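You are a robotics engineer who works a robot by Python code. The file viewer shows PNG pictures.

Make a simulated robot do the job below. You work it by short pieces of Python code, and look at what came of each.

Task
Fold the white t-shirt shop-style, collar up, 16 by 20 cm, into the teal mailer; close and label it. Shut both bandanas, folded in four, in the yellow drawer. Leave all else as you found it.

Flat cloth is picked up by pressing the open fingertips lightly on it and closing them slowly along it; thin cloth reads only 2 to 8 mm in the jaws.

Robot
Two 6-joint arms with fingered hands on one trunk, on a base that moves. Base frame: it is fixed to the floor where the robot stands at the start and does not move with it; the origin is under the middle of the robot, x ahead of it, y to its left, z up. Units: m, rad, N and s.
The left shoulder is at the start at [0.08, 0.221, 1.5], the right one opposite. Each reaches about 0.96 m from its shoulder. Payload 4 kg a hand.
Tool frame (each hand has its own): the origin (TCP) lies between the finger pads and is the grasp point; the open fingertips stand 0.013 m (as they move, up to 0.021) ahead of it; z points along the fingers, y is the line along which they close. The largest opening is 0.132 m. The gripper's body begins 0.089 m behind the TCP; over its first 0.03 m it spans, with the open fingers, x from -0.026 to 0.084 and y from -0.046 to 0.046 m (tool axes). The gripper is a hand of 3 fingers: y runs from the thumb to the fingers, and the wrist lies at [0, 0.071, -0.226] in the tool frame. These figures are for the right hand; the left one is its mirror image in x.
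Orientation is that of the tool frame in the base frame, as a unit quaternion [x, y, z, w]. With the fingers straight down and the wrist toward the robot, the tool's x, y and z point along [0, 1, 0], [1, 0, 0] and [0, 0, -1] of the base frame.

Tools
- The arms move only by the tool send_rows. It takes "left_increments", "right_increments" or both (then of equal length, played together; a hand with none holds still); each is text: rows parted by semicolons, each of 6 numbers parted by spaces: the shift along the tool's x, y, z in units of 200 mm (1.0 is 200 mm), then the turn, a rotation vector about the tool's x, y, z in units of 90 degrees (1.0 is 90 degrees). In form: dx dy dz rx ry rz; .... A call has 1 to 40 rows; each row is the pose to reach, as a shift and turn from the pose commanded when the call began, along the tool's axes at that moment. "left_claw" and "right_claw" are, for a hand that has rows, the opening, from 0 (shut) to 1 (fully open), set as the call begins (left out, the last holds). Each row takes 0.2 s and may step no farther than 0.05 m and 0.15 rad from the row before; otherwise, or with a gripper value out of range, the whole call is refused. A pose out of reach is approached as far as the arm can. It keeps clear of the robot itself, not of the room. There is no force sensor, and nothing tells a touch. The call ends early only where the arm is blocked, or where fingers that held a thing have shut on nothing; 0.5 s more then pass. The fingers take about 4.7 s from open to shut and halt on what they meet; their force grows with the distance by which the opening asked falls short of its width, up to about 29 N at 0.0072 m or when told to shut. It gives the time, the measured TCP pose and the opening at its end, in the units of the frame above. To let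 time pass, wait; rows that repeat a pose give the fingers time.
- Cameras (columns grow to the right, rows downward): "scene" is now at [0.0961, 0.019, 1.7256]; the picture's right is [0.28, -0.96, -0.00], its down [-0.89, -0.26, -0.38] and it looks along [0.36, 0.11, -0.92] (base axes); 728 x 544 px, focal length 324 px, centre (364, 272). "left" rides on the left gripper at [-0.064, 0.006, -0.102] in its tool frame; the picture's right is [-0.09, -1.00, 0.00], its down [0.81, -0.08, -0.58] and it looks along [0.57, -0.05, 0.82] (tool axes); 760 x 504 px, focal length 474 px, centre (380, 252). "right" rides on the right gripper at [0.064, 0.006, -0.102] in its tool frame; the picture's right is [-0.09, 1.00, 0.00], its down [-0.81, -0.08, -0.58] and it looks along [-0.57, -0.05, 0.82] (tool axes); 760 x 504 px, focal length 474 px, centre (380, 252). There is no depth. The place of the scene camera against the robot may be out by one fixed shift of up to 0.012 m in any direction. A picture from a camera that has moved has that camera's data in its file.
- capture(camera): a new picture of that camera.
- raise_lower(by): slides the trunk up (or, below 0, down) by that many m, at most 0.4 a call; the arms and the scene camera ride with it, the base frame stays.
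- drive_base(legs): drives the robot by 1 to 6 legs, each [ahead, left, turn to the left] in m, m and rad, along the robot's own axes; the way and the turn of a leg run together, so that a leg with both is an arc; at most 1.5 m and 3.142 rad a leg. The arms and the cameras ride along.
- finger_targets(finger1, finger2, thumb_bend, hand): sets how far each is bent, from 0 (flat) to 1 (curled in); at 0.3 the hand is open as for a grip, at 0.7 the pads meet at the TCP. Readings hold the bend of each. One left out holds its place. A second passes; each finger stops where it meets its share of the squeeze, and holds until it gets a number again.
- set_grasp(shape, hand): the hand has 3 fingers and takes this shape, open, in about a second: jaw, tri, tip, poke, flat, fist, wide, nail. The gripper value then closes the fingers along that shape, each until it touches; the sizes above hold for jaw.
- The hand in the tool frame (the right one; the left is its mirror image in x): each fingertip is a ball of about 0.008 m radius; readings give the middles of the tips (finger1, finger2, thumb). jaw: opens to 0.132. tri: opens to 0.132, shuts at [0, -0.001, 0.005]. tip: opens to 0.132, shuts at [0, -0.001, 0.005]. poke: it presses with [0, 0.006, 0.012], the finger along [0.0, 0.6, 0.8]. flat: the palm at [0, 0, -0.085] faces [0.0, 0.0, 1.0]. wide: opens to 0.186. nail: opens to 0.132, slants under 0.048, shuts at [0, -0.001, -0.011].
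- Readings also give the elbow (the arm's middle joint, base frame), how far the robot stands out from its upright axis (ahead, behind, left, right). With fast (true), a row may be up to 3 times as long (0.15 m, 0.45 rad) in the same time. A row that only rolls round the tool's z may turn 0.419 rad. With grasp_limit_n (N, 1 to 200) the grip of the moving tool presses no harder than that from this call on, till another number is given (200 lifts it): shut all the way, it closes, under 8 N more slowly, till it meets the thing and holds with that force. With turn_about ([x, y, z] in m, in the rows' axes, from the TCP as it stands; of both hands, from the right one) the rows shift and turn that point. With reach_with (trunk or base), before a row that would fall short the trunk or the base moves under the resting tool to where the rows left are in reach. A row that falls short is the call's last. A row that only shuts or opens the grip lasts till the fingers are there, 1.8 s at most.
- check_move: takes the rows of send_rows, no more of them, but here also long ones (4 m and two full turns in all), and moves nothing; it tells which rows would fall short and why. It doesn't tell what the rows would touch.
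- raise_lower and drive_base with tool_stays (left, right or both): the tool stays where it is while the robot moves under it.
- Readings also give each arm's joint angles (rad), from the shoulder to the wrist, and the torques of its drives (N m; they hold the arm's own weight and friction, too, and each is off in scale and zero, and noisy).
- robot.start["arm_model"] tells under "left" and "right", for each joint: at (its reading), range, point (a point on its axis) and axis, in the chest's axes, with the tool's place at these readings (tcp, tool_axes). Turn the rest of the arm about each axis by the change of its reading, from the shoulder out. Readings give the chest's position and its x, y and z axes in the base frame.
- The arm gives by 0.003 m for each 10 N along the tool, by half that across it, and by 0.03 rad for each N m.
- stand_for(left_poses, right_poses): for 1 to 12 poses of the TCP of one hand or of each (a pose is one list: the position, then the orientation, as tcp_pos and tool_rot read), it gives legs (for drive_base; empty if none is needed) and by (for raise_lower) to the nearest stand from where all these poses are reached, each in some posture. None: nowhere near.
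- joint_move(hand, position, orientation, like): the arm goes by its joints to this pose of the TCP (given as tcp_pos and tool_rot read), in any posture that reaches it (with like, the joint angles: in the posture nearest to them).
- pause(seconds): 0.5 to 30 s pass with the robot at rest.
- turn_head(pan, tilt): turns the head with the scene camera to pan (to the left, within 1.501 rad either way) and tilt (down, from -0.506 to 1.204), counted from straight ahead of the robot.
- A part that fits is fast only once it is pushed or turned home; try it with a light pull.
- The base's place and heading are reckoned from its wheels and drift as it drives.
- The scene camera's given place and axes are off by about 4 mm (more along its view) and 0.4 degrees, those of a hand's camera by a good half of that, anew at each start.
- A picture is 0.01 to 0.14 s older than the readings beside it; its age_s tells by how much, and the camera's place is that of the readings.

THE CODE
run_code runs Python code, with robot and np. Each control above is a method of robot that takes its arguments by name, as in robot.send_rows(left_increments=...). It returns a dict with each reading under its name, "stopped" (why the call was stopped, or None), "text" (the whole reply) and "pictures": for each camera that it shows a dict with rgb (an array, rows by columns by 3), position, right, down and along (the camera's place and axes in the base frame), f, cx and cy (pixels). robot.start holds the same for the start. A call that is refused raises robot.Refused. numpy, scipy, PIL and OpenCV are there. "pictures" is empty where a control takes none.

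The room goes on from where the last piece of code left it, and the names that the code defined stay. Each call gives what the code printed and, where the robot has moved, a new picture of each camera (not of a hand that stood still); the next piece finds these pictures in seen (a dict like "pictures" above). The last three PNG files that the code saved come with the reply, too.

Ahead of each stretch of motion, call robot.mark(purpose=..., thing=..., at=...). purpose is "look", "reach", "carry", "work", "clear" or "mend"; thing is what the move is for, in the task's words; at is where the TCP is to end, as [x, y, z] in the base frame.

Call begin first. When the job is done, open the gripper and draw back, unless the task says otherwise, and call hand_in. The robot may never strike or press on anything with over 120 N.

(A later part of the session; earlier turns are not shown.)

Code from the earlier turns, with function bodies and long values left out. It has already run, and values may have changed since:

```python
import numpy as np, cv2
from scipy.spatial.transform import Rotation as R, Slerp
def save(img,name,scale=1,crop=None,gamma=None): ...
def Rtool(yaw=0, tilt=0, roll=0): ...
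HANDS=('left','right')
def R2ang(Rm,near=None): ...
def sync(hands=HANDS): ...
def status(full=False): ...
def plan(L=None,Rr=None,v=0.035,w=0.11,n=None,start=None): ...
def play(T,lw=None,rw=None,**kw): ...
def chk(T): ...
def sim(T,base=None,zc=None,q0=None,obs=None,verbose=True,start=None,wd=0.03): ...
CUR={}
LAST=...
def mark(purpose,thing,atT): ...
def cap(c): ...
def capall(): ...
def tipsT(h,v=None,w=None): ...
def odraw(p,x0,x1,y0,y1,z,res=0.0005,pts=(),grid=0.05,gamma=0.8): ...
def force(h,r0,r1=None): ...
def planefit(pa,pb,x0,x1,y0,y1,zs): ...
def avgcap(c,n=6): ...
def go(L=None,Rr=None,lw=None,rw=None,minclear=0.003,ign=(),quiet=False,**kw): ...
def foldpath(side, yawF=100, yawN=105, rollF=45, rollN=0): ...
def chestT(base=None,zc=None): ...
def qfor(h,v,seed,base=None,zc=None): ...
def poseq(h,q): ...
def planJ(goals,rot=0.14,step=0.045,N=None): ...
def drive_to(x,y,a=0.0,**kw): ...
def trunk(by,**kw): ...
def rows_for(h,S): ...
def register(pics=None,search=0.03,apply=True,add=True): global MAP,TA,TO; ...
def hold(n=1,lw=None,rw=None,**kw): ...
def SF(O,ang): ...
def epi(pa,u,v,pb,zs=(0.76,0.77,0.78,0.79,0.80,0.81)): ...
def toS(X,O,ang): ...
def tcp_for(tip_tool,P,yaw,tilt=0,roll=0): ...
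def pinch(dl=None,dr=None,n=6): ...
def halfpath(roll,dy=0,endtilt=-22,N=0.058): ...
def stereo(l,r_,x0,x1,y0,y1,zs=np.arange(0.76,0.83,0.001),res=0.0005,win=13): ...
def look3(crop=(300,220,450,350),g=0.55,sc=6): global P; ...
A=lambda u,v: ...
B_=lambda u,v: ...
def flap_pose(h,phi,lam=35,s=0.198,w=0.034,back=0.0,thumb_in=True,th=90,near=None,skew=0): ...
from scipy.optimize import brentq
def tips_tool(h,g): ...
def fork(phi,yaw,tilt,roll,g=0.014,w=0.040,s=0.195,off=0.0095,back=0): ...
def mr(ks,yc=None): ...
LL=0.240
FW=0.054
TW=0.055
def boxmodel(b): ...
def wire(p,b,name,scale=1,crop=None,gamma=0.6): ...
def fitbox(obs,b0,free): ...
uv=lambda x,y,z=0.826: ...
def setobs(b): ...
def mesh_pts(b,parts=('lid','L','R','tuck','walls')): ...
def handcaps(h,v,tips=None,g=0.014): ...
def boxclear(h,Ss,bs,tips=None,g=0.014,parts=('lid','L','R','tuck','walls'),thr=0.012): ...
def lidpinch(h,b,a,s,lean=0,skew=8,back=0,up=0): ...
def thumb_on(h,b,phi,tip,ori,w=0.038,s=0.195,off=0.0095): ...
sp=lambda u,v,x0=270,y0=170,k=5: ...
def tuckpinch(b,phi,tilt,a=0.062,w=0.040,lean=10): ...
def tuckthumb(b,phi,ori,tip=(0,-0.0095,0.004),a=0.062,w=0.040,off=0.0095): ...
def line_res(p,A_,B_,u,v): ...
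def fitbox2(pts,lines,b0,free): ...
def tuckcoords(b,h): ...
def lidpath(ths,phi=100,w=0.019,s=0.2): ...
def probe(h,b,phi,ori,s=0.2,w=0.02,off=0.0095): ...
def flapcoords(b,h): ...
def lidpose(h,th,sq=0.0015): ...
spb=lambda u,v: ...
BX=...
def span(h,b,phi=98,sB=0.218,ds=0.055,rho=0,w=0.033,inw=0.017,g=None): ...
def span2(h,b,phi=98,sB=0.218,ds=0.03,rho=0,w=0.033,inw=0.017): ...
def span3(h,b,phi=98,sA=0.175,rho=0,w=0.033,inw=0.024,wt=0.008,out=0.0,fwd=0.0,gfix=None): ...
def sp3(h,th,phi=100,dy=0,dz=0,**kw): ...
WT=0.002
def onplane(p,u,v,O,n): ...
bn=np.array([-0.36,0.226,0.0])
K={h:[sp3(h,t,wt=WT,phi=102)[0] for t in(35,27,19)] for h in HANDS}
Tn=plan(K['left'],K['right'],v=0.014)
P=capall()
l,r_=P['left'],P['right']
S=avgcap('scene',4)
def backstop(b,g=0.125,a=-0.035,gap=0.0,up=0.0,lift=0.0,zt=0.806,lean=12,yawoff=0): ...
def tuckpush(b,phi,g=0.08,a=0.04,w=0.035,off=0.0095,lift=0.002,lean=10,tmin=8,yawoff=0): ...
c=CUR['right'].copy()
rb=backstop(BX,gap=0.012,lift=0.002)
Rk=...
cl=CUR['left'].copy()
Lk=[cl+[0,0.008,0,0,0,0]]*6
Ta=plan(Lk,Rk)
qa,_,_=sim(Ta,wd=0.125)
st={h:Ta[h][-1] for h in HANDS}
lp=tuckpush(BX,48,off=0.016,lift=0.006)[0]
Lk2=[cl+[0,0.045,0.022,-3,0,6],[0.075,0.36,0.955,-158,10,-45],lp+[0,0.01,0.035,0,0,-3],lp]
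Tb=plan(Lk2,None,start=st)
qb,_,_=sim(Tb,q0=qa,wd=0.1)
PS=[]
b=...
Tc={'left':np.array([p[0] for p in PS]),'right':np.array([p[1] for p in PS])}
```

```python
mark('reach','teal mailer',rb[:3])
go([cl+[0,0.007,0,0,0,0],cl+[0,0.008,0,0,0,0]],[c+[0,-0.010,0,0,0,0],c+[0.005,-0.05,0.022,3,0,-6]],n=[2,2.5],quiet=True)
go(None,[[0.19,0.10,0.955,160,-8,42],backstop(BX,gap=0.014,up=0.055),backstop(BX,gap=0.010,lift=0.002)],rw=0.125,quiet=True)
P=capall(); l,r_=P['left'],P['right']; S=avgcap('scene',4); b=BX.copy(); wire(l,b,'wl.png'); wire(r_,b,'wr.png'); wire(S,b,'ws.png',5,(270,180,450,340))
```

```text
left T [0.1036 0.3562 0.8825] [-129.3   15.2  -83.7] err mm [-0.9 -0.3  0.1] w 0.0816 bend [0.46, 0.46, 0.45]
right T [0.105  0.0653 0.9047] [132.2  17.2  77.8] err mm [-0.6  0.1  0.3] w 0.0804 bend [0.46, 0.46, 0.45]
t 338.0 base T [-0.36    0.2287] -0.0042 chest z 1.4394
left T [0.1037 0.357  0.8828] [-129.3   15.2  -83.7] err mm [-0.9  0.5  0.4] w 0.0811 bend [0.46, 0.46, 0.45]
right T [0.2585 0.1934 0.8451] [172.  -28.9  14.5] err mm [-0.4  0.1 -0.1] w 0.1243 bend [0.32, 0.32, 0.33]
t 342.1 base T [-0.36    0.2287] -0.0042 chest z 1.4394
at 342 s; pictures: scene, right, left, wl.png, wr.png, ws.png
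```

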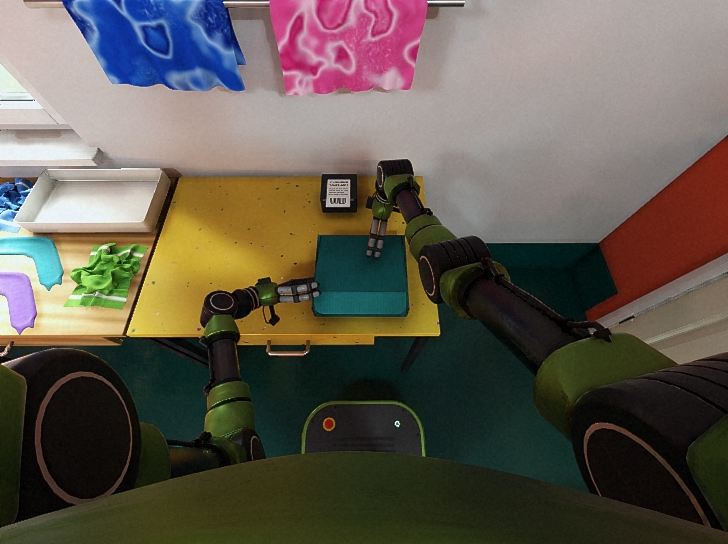

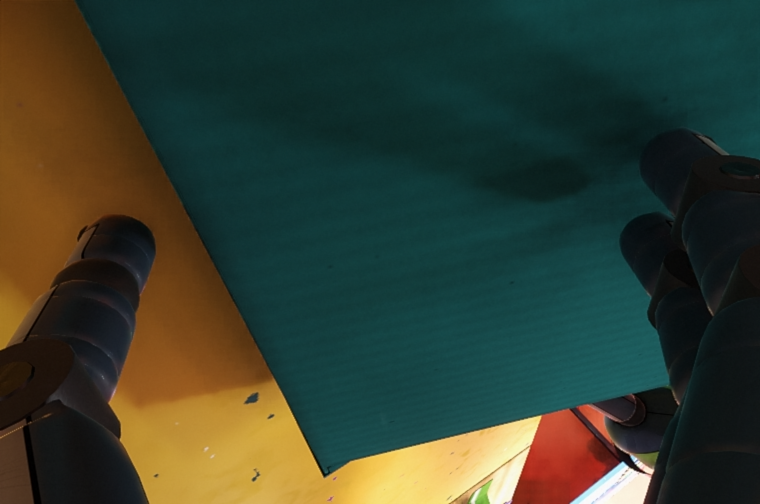

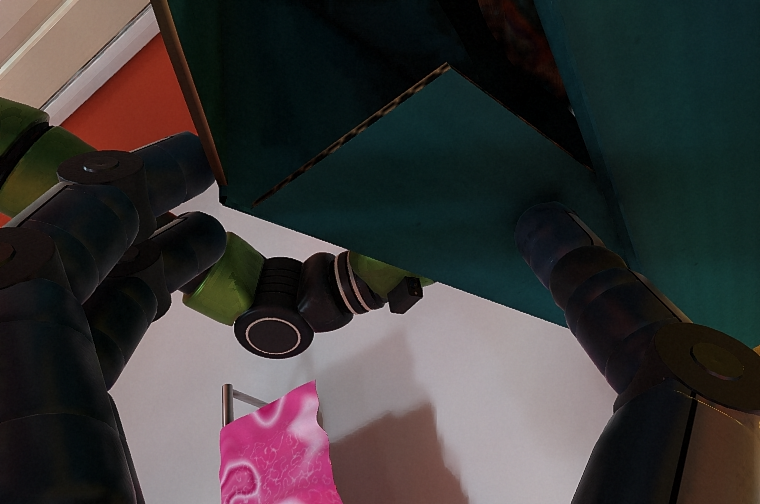

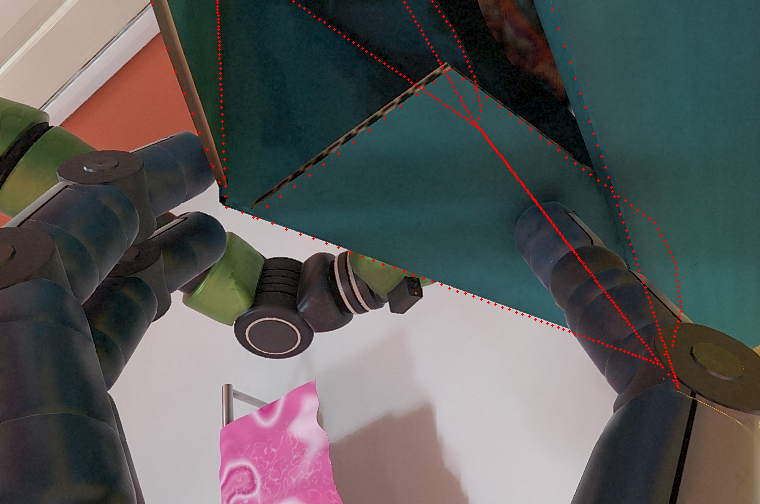

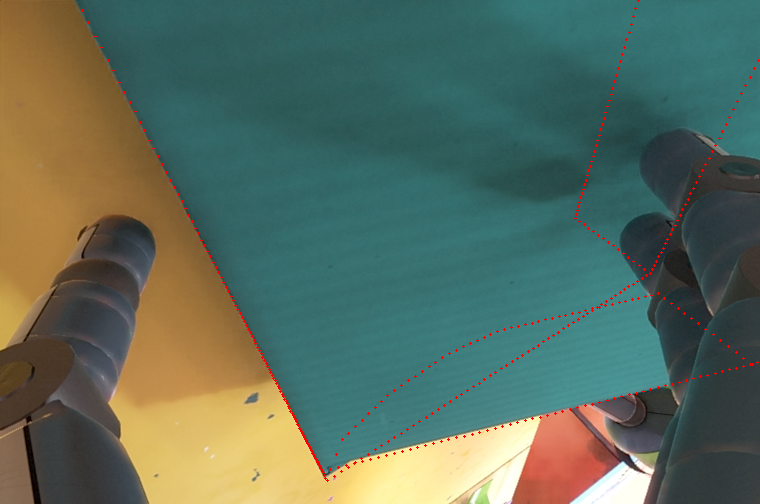

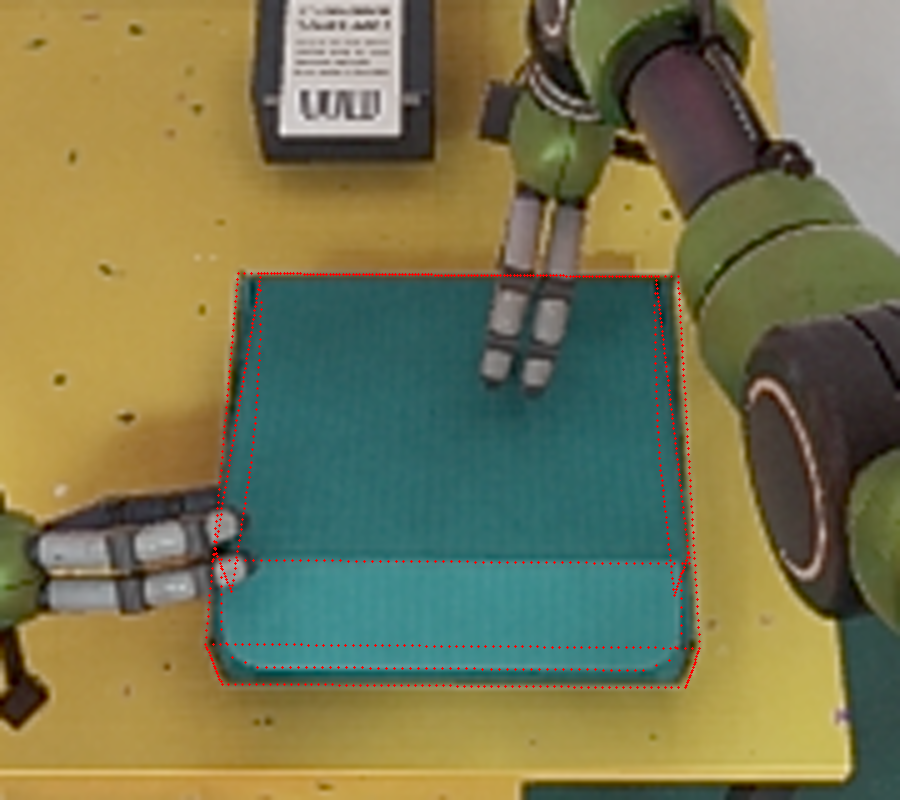

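```python
import inspect
status(True)
print(BX)
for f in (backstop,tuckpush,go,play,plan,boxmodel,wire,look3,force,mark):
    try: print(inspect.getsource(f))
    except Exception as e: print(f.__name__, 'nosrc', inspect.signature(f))
P=look3()
```

```text
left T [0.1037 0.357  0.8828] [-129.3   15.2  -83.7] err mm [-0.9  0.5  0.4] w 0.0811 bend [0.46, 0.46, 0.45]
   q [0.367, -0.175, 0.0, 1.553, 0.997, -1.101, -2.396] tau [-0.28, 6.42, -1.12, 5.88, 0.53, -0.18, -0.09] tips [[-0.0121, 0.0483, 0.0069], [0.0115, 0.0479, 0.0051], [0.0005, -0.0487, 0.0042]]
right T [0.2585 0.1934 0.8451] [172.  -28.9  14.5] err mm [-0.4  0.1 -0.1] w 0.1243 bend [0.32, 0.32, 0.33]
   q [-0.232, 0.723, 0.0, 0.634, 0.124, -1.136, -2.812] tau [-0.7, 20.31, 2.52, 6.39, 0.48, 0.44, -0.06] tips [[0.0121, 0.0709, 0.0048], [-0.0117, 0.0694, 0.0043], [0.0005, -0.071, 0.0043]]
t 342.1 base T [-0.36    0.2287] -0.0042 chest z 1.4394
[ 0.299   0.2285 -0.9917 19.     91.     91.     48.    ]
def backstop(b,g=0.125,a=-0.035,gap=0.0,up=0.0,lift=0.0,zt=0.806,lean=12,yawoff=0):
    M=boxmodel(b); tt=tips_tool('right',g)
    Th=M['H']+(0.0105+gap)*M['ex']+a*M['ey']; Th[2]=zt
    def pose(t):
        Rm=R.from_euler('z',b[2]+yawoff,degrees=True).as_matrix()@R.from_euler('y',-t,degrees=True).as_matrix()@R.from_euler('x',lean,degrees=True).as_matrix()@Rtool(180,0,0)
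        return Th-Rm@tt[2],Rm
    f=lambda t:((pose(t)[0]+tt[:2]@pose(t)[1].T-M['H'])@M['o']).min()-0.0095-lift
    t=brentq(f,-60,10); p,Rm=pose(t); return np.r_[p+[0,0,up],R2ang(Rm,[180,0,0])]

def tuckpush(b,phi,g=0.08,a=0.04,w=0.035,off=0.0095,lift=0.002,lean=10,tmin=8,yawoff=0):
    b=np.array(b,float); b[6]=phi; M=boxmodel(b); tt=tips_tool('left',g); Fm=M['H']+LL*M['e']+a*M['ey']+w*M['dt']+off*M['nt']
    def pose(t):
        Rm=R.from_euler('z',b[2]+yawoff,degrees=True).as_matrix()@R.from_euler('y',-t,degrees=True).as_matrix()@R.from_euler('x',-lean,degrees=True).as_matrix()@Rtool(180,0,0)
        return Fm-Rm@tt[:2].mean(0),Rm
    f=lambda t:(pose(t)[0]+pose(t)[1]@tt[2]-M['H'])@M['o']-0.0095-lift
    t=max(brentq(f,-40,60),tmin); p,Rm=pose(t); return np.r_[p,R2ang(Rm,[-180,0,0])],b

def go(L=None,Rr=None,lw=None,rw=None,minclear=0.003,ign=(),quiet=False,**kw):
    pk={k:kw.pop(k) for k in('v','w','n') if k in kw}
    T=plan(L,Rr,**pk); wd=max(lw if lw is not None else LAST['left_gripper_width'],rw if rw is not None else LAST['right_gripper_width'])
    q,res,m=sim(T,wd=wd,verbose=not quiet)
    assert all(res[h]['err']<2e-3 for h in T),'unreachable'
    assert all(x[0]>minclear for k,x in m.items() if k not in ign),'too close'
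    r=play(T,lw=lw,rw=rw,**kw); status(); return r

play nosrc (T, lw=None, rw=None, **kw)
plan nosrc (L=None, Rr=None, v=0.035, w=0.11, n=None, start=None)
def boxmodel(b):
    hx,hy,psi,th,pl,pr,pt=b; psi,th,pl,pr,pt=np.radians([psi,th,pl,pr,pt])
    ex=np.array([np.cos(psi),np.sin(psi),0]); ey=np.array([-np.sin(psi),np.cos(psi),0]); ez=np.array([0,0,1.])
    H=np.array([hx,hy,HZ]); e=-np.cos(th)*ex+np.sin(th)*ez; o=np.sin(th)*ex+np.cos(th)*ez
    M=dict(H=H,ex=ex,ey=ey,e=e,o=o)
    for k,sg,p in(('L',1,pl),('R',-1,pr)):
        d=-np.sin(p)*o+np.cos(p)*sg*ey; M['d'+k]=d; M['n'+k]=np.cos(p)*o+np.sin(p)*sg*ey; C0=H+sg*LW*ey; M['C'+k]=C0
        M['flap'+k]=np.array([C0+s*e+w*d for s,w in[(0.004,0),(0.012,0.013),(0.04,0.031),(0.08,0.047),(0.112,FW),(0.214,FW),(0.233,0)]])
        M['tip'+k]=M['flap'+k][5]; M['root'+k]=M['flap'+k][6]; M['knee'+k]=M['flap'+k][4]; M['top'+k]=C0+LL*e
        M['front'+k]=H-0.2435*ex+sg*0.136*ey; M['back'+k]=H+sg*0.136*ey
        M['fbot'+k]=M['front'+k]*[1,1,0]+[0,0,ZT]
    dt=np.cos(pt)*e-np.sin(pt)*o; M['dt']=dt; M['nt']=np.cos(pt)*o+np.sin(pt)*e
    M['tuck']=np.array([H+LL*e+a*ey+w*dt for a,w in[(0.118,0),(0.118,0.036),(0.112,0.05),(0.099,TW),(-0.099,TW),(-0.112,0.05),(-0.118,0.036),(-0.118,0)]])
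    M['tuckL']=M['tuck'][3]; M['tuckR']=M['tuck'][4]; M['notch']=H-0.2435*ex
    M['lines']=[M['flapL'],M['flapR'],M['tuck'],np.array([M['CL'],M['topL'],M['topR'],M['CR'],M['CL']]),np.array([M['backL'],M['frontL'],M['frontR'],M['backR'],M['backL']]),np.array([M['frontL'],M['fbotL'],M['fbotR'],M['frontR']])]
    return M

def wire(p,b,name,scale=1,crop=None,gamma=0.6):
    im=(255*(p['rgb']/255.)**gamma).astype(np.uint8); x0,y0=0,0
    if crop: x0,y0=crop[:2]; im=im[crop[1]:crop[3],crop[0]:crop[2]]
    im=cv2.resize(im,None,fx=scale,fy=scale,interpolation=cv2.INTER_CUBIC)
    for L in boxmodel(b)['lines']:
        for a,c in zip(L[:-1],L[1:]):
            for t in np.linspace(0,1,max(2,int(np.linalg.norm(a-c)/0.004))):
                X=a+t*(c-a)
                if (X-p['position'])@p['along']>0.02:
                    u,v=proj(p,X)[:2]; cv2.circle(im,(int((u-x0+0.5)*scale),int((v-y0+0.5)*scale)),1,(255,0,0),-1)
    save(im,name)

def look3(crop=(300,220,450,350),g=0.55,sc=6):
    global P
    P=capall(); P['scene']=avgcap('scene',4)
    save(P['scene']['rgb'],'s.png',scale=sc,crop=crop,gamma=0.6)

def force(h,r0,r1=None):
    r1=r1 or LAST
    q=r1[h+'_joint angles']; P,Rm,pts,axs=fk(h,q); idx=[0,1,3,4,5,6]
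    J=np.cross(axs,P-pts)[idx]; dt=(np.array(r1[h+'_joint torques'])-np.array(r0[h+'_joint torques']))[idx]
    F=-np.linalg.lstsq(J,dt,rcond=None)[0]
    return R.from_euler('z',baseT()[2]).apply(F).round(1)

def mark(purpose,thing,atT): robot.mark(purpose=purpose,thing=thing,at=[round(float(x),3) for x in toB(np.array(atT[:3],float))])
at 342 s; pictures: s.png
```

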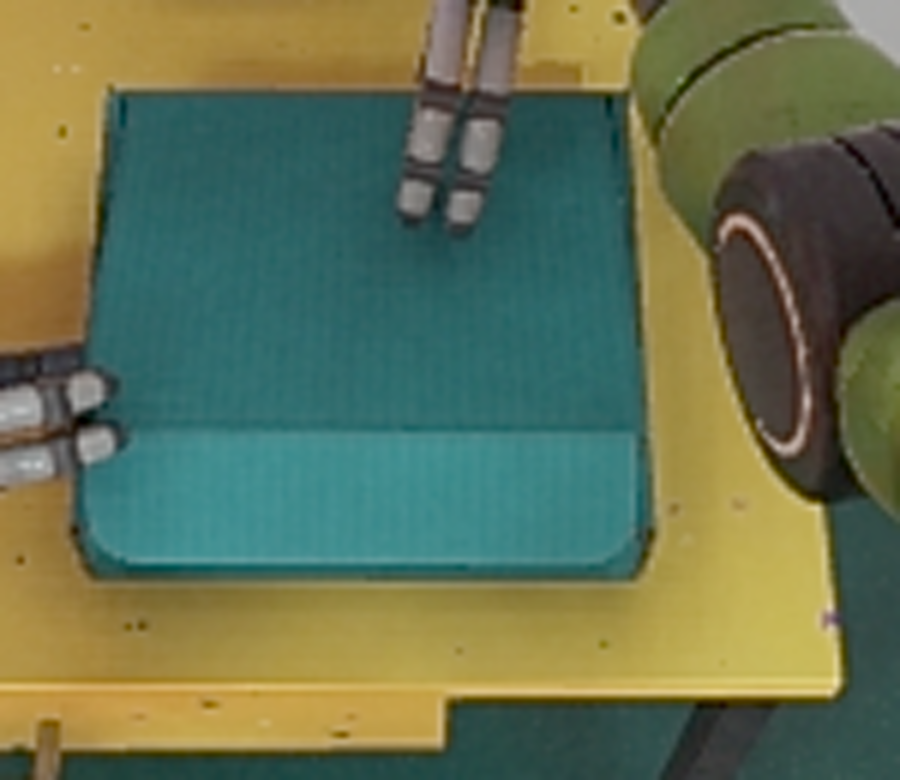

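```python
wire(P['left'],BX,'l.png',scale=1.5); wire(P['right'],BX,'r.png',scale=1.5); save(P['scene']['rgb'],'s.png',scale=2,gamma=0.7)
print(TW,FW,CUR)
lp=tuckpush(BX,48,off=0.016,lift=0.006)[0]; print(lp.round(4))
for th,ph in [(19,48),(18,68),(16.5,86),(15,104),(11.5,104)]:
    b=np.array(BX); b[3]=th
    p,b=tuckpush(b,ph,w=0.033,lean=6); M=boxmodel(b)
    print(th,ph,p.round(4),backstop(b).round(4),'tip',(M['H']+LL*M['e']+TW*M['dt']).round(4))
```

```text
Traceback (most recent call last):
  File "code169", line 1, in <module>
    wire(P['left'],BX,'l.png',scale=1.5); wire(P['right'],BX,'r.png',scale=1.5); save(P['scene']['rgb'],'s.png',scale=2,gamma=0.7)
         ~^^^^^^^^
TypeError: 'NoneType' object is not subscriptable
at 342 s; pictures: none, as the robot has not moved
```

```python
look3(crop=(270,180,450,340),sc=5)
wire(P['left'],BX,'l.png',scale=1.5); wire(P['right'],BX,'r.png',scale=1.5); save(P['scene']['rgb'],'s.png',scale=2,gamma=0.7)
print(TW,FW,CUR)
lp=tuckpush(BX,48,off=0.016,lift=0.006)[0]; print(lp.round(4))
for th,ph in [(19,48),(18,68),(16.5,86),(15,104),(11.5,104)]:
    b=np.array(BX); b[3]=th
    p,b=tuckpush(b,ph,w=0.033,lean=6); M=boxmodel(b)
    print(th,ph,p.round(4),backstop(b).round(4),'tip',(M['H']+LL*M['e']+TW*M['dt']).round(4))
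```

```text
0.055 0.054 {'left': array([   0.1046,    0.3566,    0.8824, -129.4296,   14.9729,  -83.9584]), 'right': array([  0.2589,   0.1933,   0.8452, 172.0476, -29.0589,  14.33  ])}
[   0.0813    0.2731    0.9127 -182.3833    7.7027  -10.2298]
19 48 [   0.0861    0.2727    0.9081 -181.8372    7.85     -6.1954] [  0.2493   0.1935   0.8457 171.9013 -29.5568  14.4105] tip [0.024  0.2332 0.8775]
18 68 [   0.0898    0.2726    0.8926 -181.8372    7.85     -6.1954] [  0.2486   0.1935   0.8448 172.1518 -28.7011  14.2733] tip [0.0354 0.233  0.858 ]
16.5 86 [   0.0956    0.2725    0.8796 -182.0264    9.5651   -6.2539] [  0.2478   0.1935   0.8434 172.5204 -27.4131  14.0769] tip [0.0496 0.2328 0.8426]
15 104 [   0.1036    0.2724    0.8706 -182.3479   12.4198   -6.365 ] [  0.2469   0.1935   0.8419 172.8812 -26.1196  13.8914] tip [0.0662 0.2325 0.8331]
11.5 104 [   0.1012    0.2724    0.8586 -182.7529   15.8971   -6.5247] [  0.245    0.1936   0.8385 173.6956 -23.0802  13.498 ] tip [0.0662 0.2325 0.8189]
at 342 s; pictures: l.png, r.png, s.png
```

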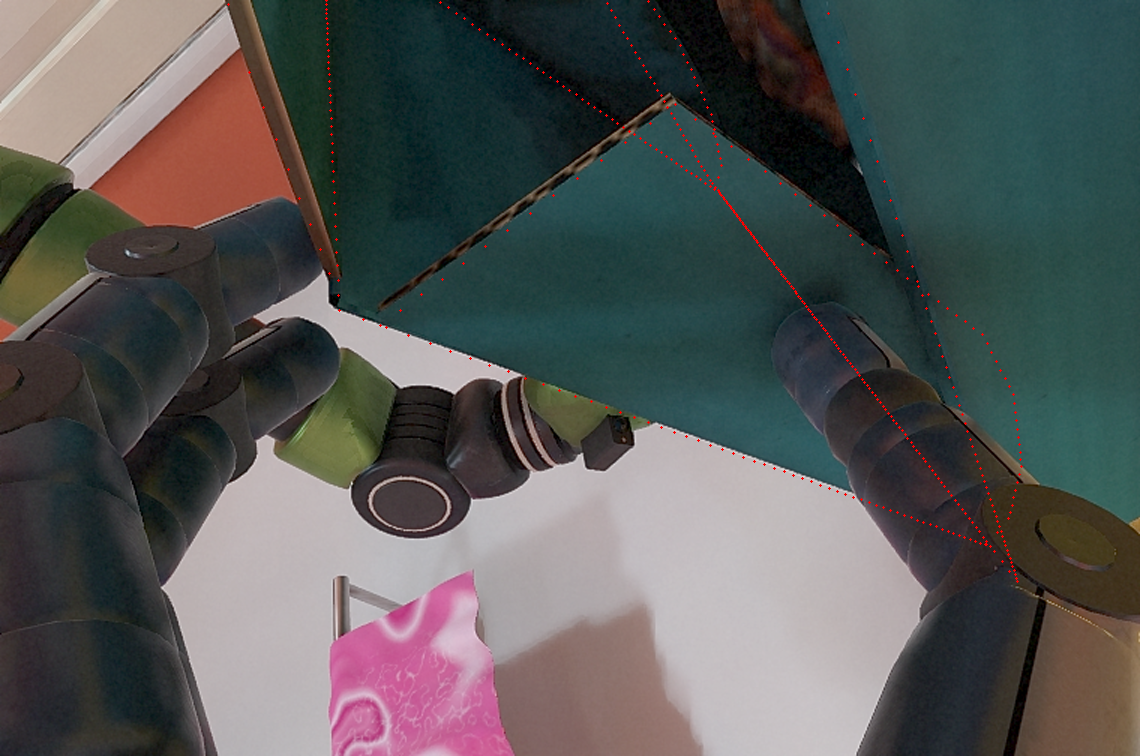

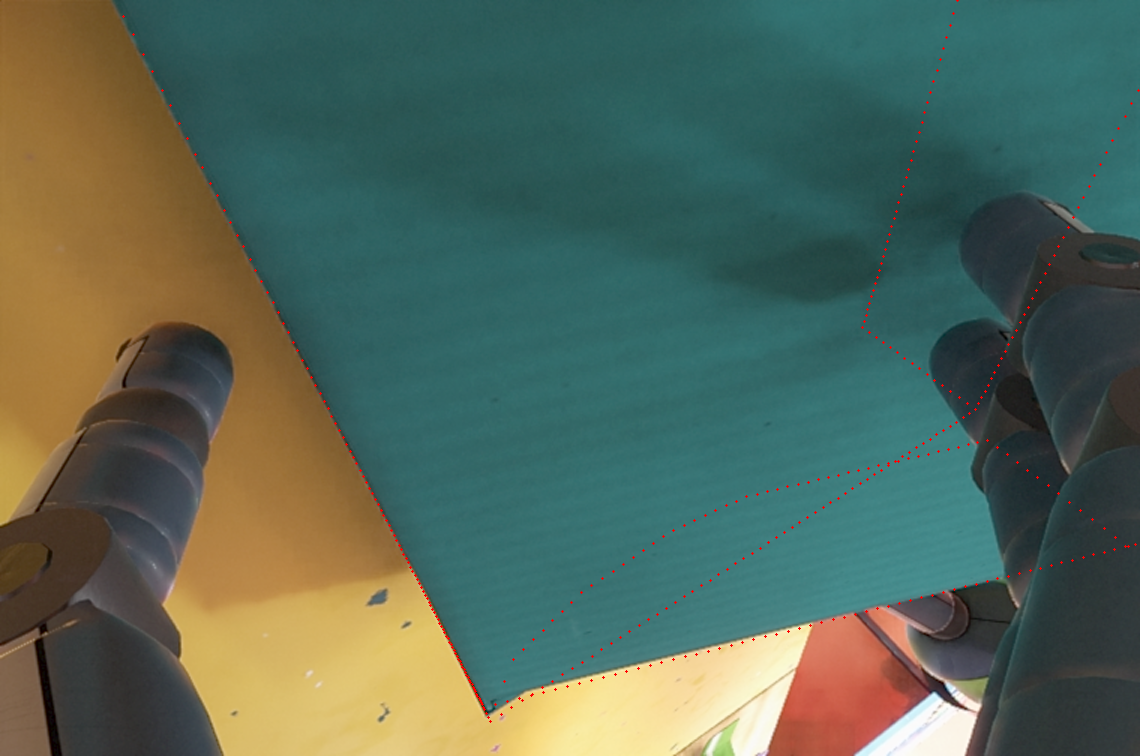

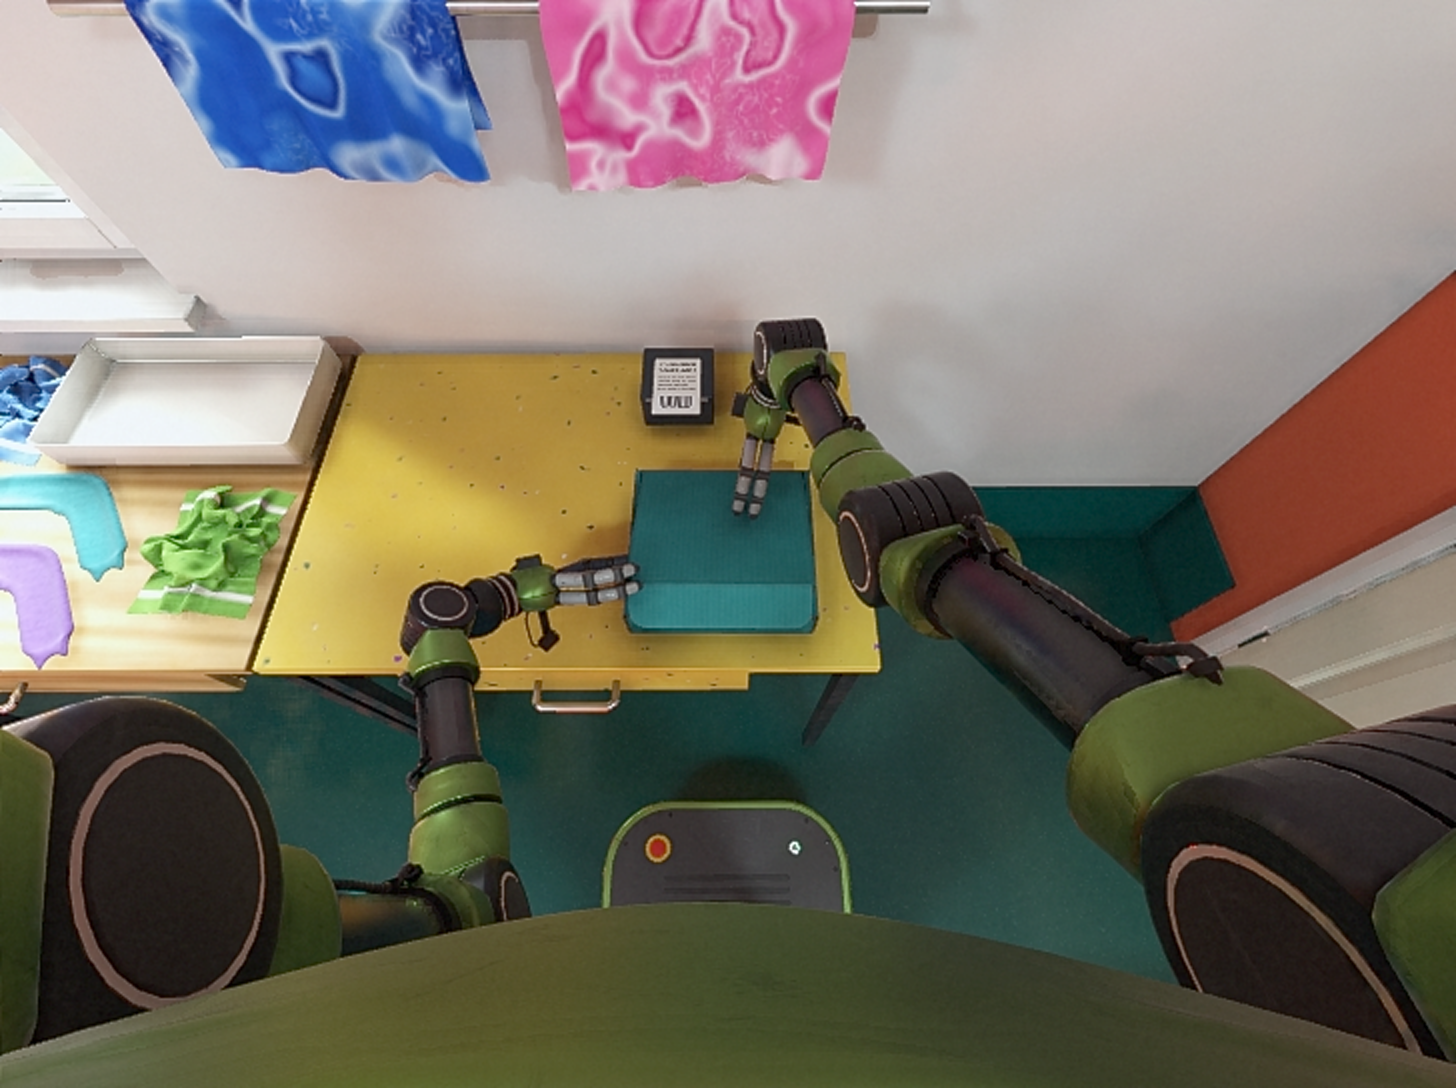

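```python
cl=CUR['left'].copy(); cr=CUR['right'].copy()
rb=backstop(BX,gap=0.001,lift=0.0005)
lp=tuckpush(BX,48,off=0.016,lift=0.006)[0]
Lk=[cl+[0,0.045,0.022,-3,0,6],[0.075,0.36,0.955,-158,10,-45],lp+[0,0.01,0.035,0,0,-3],lp]
T=plan(Lk,None); n=len(T['left']); print(n)
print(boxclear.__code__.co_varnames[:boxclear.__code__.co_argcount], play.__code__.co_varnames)
print(type(T['left']), T['left'][0] if not hasattr(T['left'],'shape') else T['left'].shape)
```

```text
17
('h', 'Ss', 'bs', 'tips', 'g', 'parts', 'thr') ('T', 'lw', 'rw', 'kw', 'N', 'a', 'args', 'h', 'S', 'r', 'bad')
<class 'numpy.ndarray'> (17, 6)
at 342 s; pictures: none, as the robot has not moved
```

```python
Rk=np.array([cr+(rb-cr)*min(1,(i+1)/3) for i in range(n)])
T['right']=Rk
q,res,m=sim(T,wd=0.125,verbose=True)
print(boxclear('left',T['left'][2:],BX,tips=True,g=0.08))
assert all(res[h]['err']<2e-3 for h in T)
mark('reach','tuck flap of the mailer',lp)
r0=LAST
play(T); status(True)
look3(crop=(270,180,450,340),sc=5)
wire(P['left'],BX,'l.png',scale=1.5); wire(P['right'],BX,'r.png',scale=1.5)
```

```text
rows 17
  left {'err': 0.0, 'marg': 0.318, 'dq': 0.111, 'j4': 1.599, 'at': (13, 7)} q [-0.48 -0.23  0.    2.08 -0.25 -1.04 -2.59]
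  right {'err': 0.0, 'marg': 0.196, 'dq': 0.024, 'j4': 0.658, 'at': (0, 7)} q [-0.24  0.69  0.    0.7   0.12 -1.18 -2.8 ]
  clear {'arms': (0.072, 16, 'th', 'f')}
Traceback (most recent call last):
  File "code172", line 4, in <module>
    print(boxclear('left',T['left'][2:],BX,tips=True,g=0.08))
          ~~~~~~~~^^^^^^^^^^^^^^^^^^^^^^^^^^^^^^^^^^^^^^^^^^
  File "code131", line 33, in boxclear
    for n,a,c,r in handcaps(h,v,tips,g):
                   ~~~~~~~~^^^^^^^^^^^^
  File "code131", line 21, in handcaps
    for i,t in enumerate(tt):
               ~~~~~~~~~^^^^
TypeError: iteration over a 0-d array
at 342 s; pictures: none, as the robot has not moved
```

```python
print(boxclear('left',T['left'][2:],BX,g=0.08))
```

```text
left near box: {'f1tip-tuck': (0.0048, 14), 'f2tip-tuck': (0.0086, 14)}
None
at 342 s; pictures: none, as the robot has not moved
```

```python
mark('reach','tuck flap of the mailer',lp)
r0=LAST
play(T); status(True)
look3(crop=(270,180,450,340),sc=5)
wire(P['left'],BX,'l.png',scale=1.5); wire(P['right'],BX,'r.png',scale=1.5)
```

```text
left T [0.0808 0.2732 0.9134] [-182.4    7.6  -10.4] err mm [-0.5  0.1  0.7] w 0.0804 bend [0.46, 0.46, 0.45]
   q [-0.473, -0.225, 0.0, 2.079, -0.243, -1.033, -2.597] tau [-0.85, 5.8, -1.42, 6.33, -0.4, 0.32, -0.2] tips [[-0.0122, 0.0485, 0.0048], [0.0115, 0.0479, 0.0051], [0.0005, -0.0487, 0.0042]]
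right T [0.25   0.1937 0.8454] [171.8 -29.5  14.6] err mm [-0.3  0.2 -0.4] w 0.1243 bend [0.32, 0.32, 0.33]
   q [-0.236, 0.686, 0.0, 0.698, 0.122, -1.173, -2.803] tau [-0.71, 20.41, 2.65, 6.15, 0.56, 0.33, -0.12] tips [[0.0121, 0.0709, 0.0048], [-0.0117, 0.0694, 0.0043], [0.0005, -0.071, 0.0043]]
t 346.1 base T [-0.36    0.2286] -0.0042 chest z 1.4394
at 346 s; pictures: scene, right, left, s.png, l.png, r.png
```

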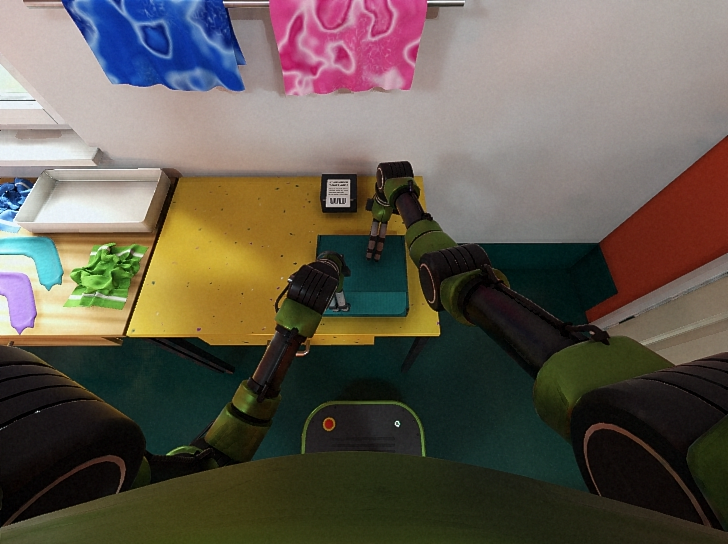

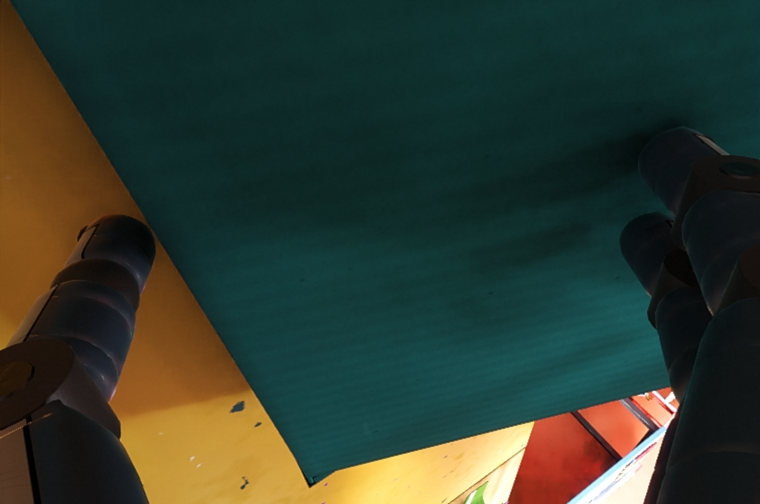

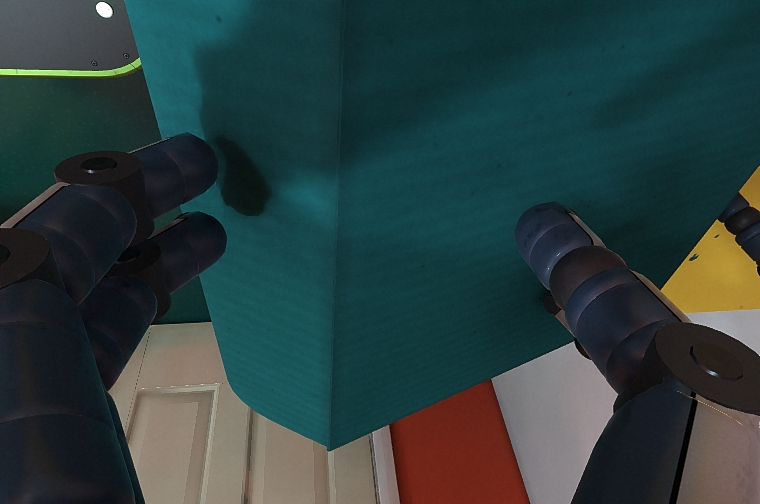

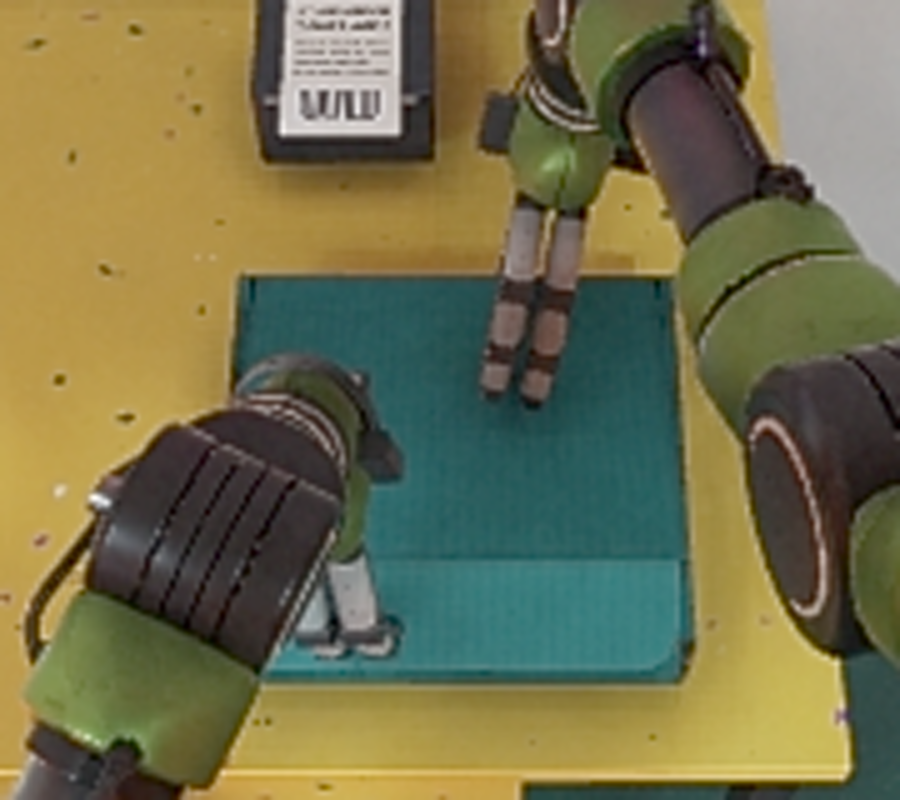

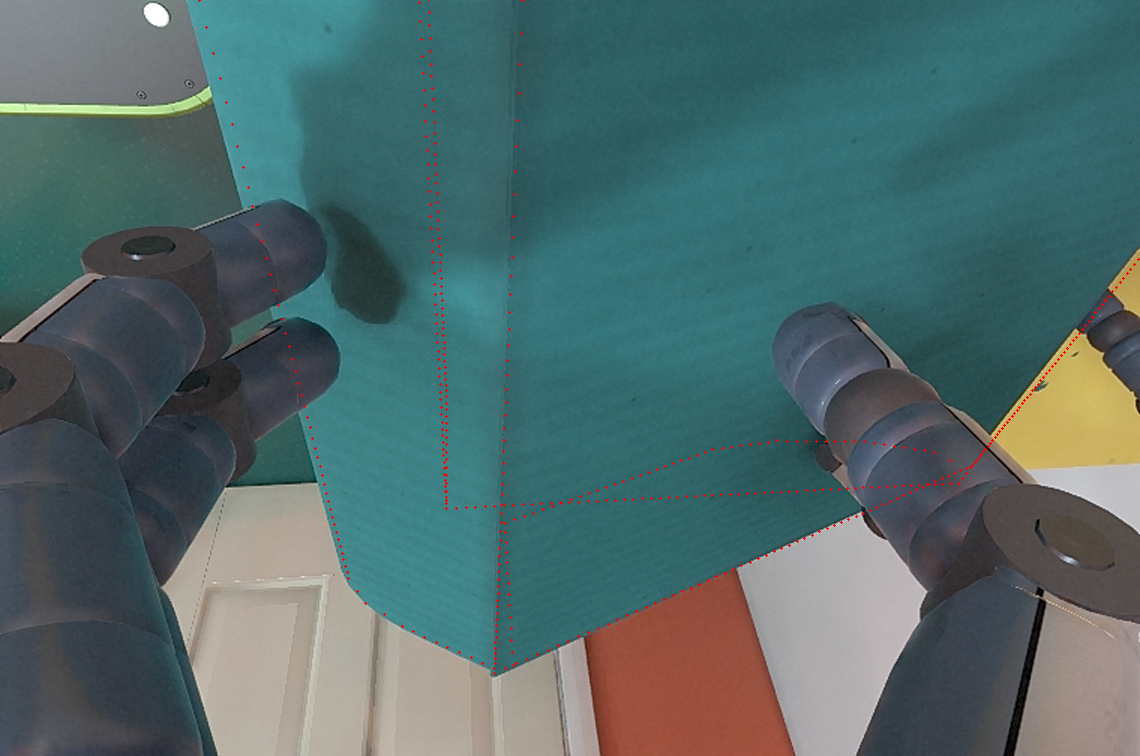

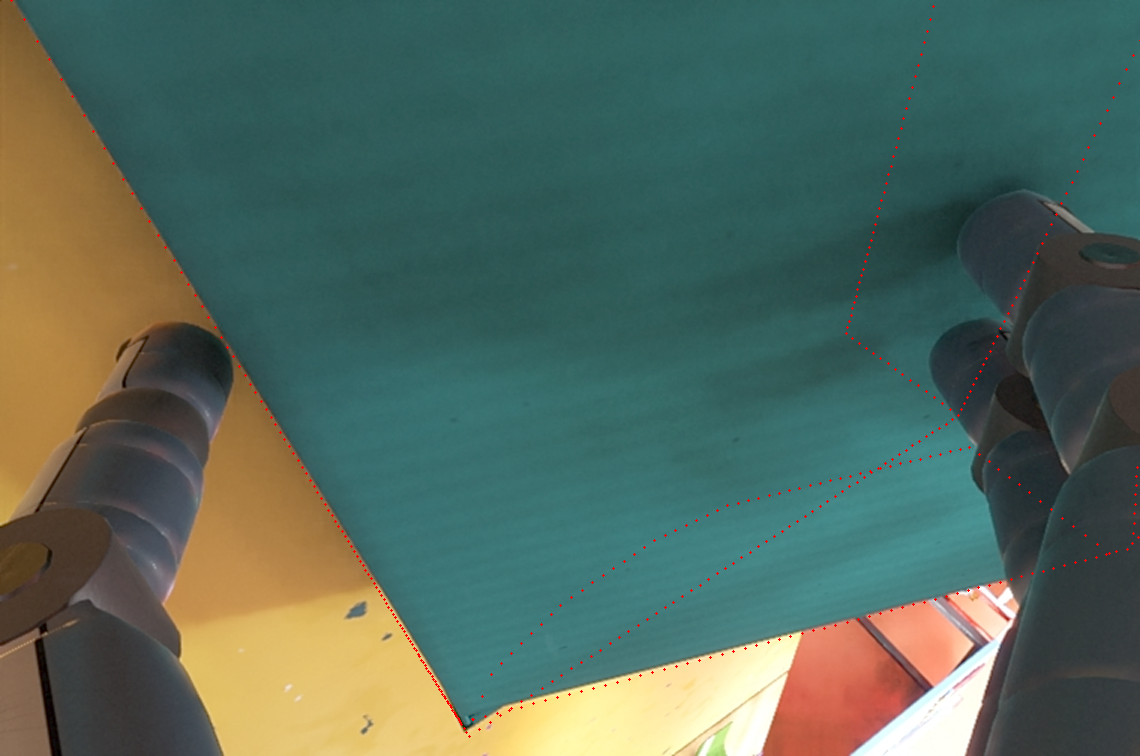

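```python
def bth(th,ph=None):
    b=np.array(BX,float); b[3]=th
    if ph is not None: b[6]=ph
    return b
Lk=[];Rk=[]
for th,ph in [(19,50),(18,68),(16.8,86)]:
    p,b=tuckpush(bth(th),ph,w=0.033,lean=6); Lk.append(p); Rk.append(backstop(b))
T=plan(Lk,Rk,n=8); print(T['left'].round(4)); print(T['right'].round(4))
q,res,m=sim(T,wd=0.125,verbose=True)
mark('work','fold the tuck flap of the mailer in',Lk[-1])
r0=LAST
play(T); status(True); print(force('left',r0),force('right',r0))
look3(crop=(270,180,450,340),sc=5)
wire(P['left'],b,'l.png',scale=1.5); wire(P['right'],b,'r.png',scale=1.5)
```

```text
Traceback (most recent call last):
  File "code175", line 8, in <module>
    T=plan(Lk,Rk,n=8); print(T['left'].round(4)); print(T['right'].round(4))
TypeError: 'int' object is not subscriptable
at 346 s; pictures: none, as the robot has not moved
```

```python
T=plan(Lk,Rk,n=[2,3,3]); print(T['left'].round(4)); print(T['right'].round(4))
q,res,m=sim(T,wd=0.125,verbose=True)
assert len(T['left'])==8
mark('work','fold the tuck flap of the mailer in',Lk[-1])
r0=LAST
play(T); status(True); print(force('left',r0),force('right',r0))
look3(crop=(270,180,450,340),sc=5)
wire(P['left'],b,'l.png',scale=1.5); wire(P['right'],b,'r.png',scale=1.5)
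```

```text
[[   0.0837    0.2729    0.9104 -182.0829    7.7837   -8.0109]
 [   0.0864    0.2727    0.9069 -181.8372    7.85     -6.1954]
 [   0.0877    0.2726    0.9026 -181.8372    7.85     -6.1954]
 [   0.0886    0.2726    0.8974 -181.8372    7.85     -6.1954]
 [   0.0898    0.2726    0.8926 -181.8372    7.85     -6.1954]
 [   0.0919    0.2726    0.8878 -181.8742    8.1859   -6.2068]
 [   0.0944    0.2725    0.8833 -181.9459    8.8366   -6.2288]
 [   0.0959    0.2725    0.8807 -181.9933    9.2669   -6.2433]]
[[  0.2498   0.1935   0.8457 171.8878 -29.6027  14.418 ]
 [  0.2493   0.1935   0.8457 171.9013 -29.5568  14.4105]
 [  0.249    0.1935   0.8455 171.9538 -29.3782  14.3816]
 [  0.2488   0.1935   0.8451 172.0505 -29.0484  14.3285]
 [  0.2486   0.1935   0.8448 172.1518 -28.7011  14.2733]
 [  0.2484   0.1935   0.8444 172.262  -28.3185  14.2141]
 [  0.2481   0.1935   0.8439 172.3776 -27.9147  14.1524]
 [  0.2479   0.1935   0.8436 172.4473 -27.6711  14.1153]]
rows 8
  left {'err': 0.0, 'marg': 0.423, 'dq': 0.051, 'j4': 1.963, 'at': (0, 7)} q [-0.51 -0.2   0.    1.96 -0.36 -0.97 -2.54]
  right {'err': 0.0, 'marg': 0.201, 'dq': 0.015, 'j4': 0.705, 'at': (0, 7)} q [-0.24  0.64  0.    0.79  0.11 -1.19 -2.79]
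  clear {'arms': (0.058, 7, 'th', 'f')}
left T [0.0944 0.2728 0.881 ] [-181.9    8.8   -6. ] err mm [-1.5  0.3  0.3] w 0.0816 bend [0.45, 0.45, 0.45]
   q [-0.508, -0.192, 0.0, 1.955, -0.356, -0.972, -2.541] tau [0.85, 7.35, -1.62, 5.9, -0.7, 0.79, -0.17] tips [[-0.0116, 0.0491, 0.0047], [0.0115, 0.0479, 0.0051], [0.0005, -0.0487, 0.0042]]
right T [0.2479 0.1939 0.8438] [172.3 -27.7  14.3] err mm [0.  0.4 0.2] w 0.1258 bend [0.32, 0.32, 0.32]
   q [-0.241, 0.642, 0.0, 0.775, 0.112, -1.175, -2.794] tau [-1.49, 18.06, 2.41, 5.98, 0.64, 0.04, -0.1] tips [[0.0121, 0.0709, 0.0048], [-0.0117, 0.0694, 0.0043], [0.0, -0.0726, 0.0037]]
t 348.3 base T [-0.36    0.2287] -0.0042 chest z 1.4394
[-6.1 -0.9  3. ] [ 1.7 -0.8  1.8]
at 348 s; pictures: scene, left, s.png, l.png, r.png
```

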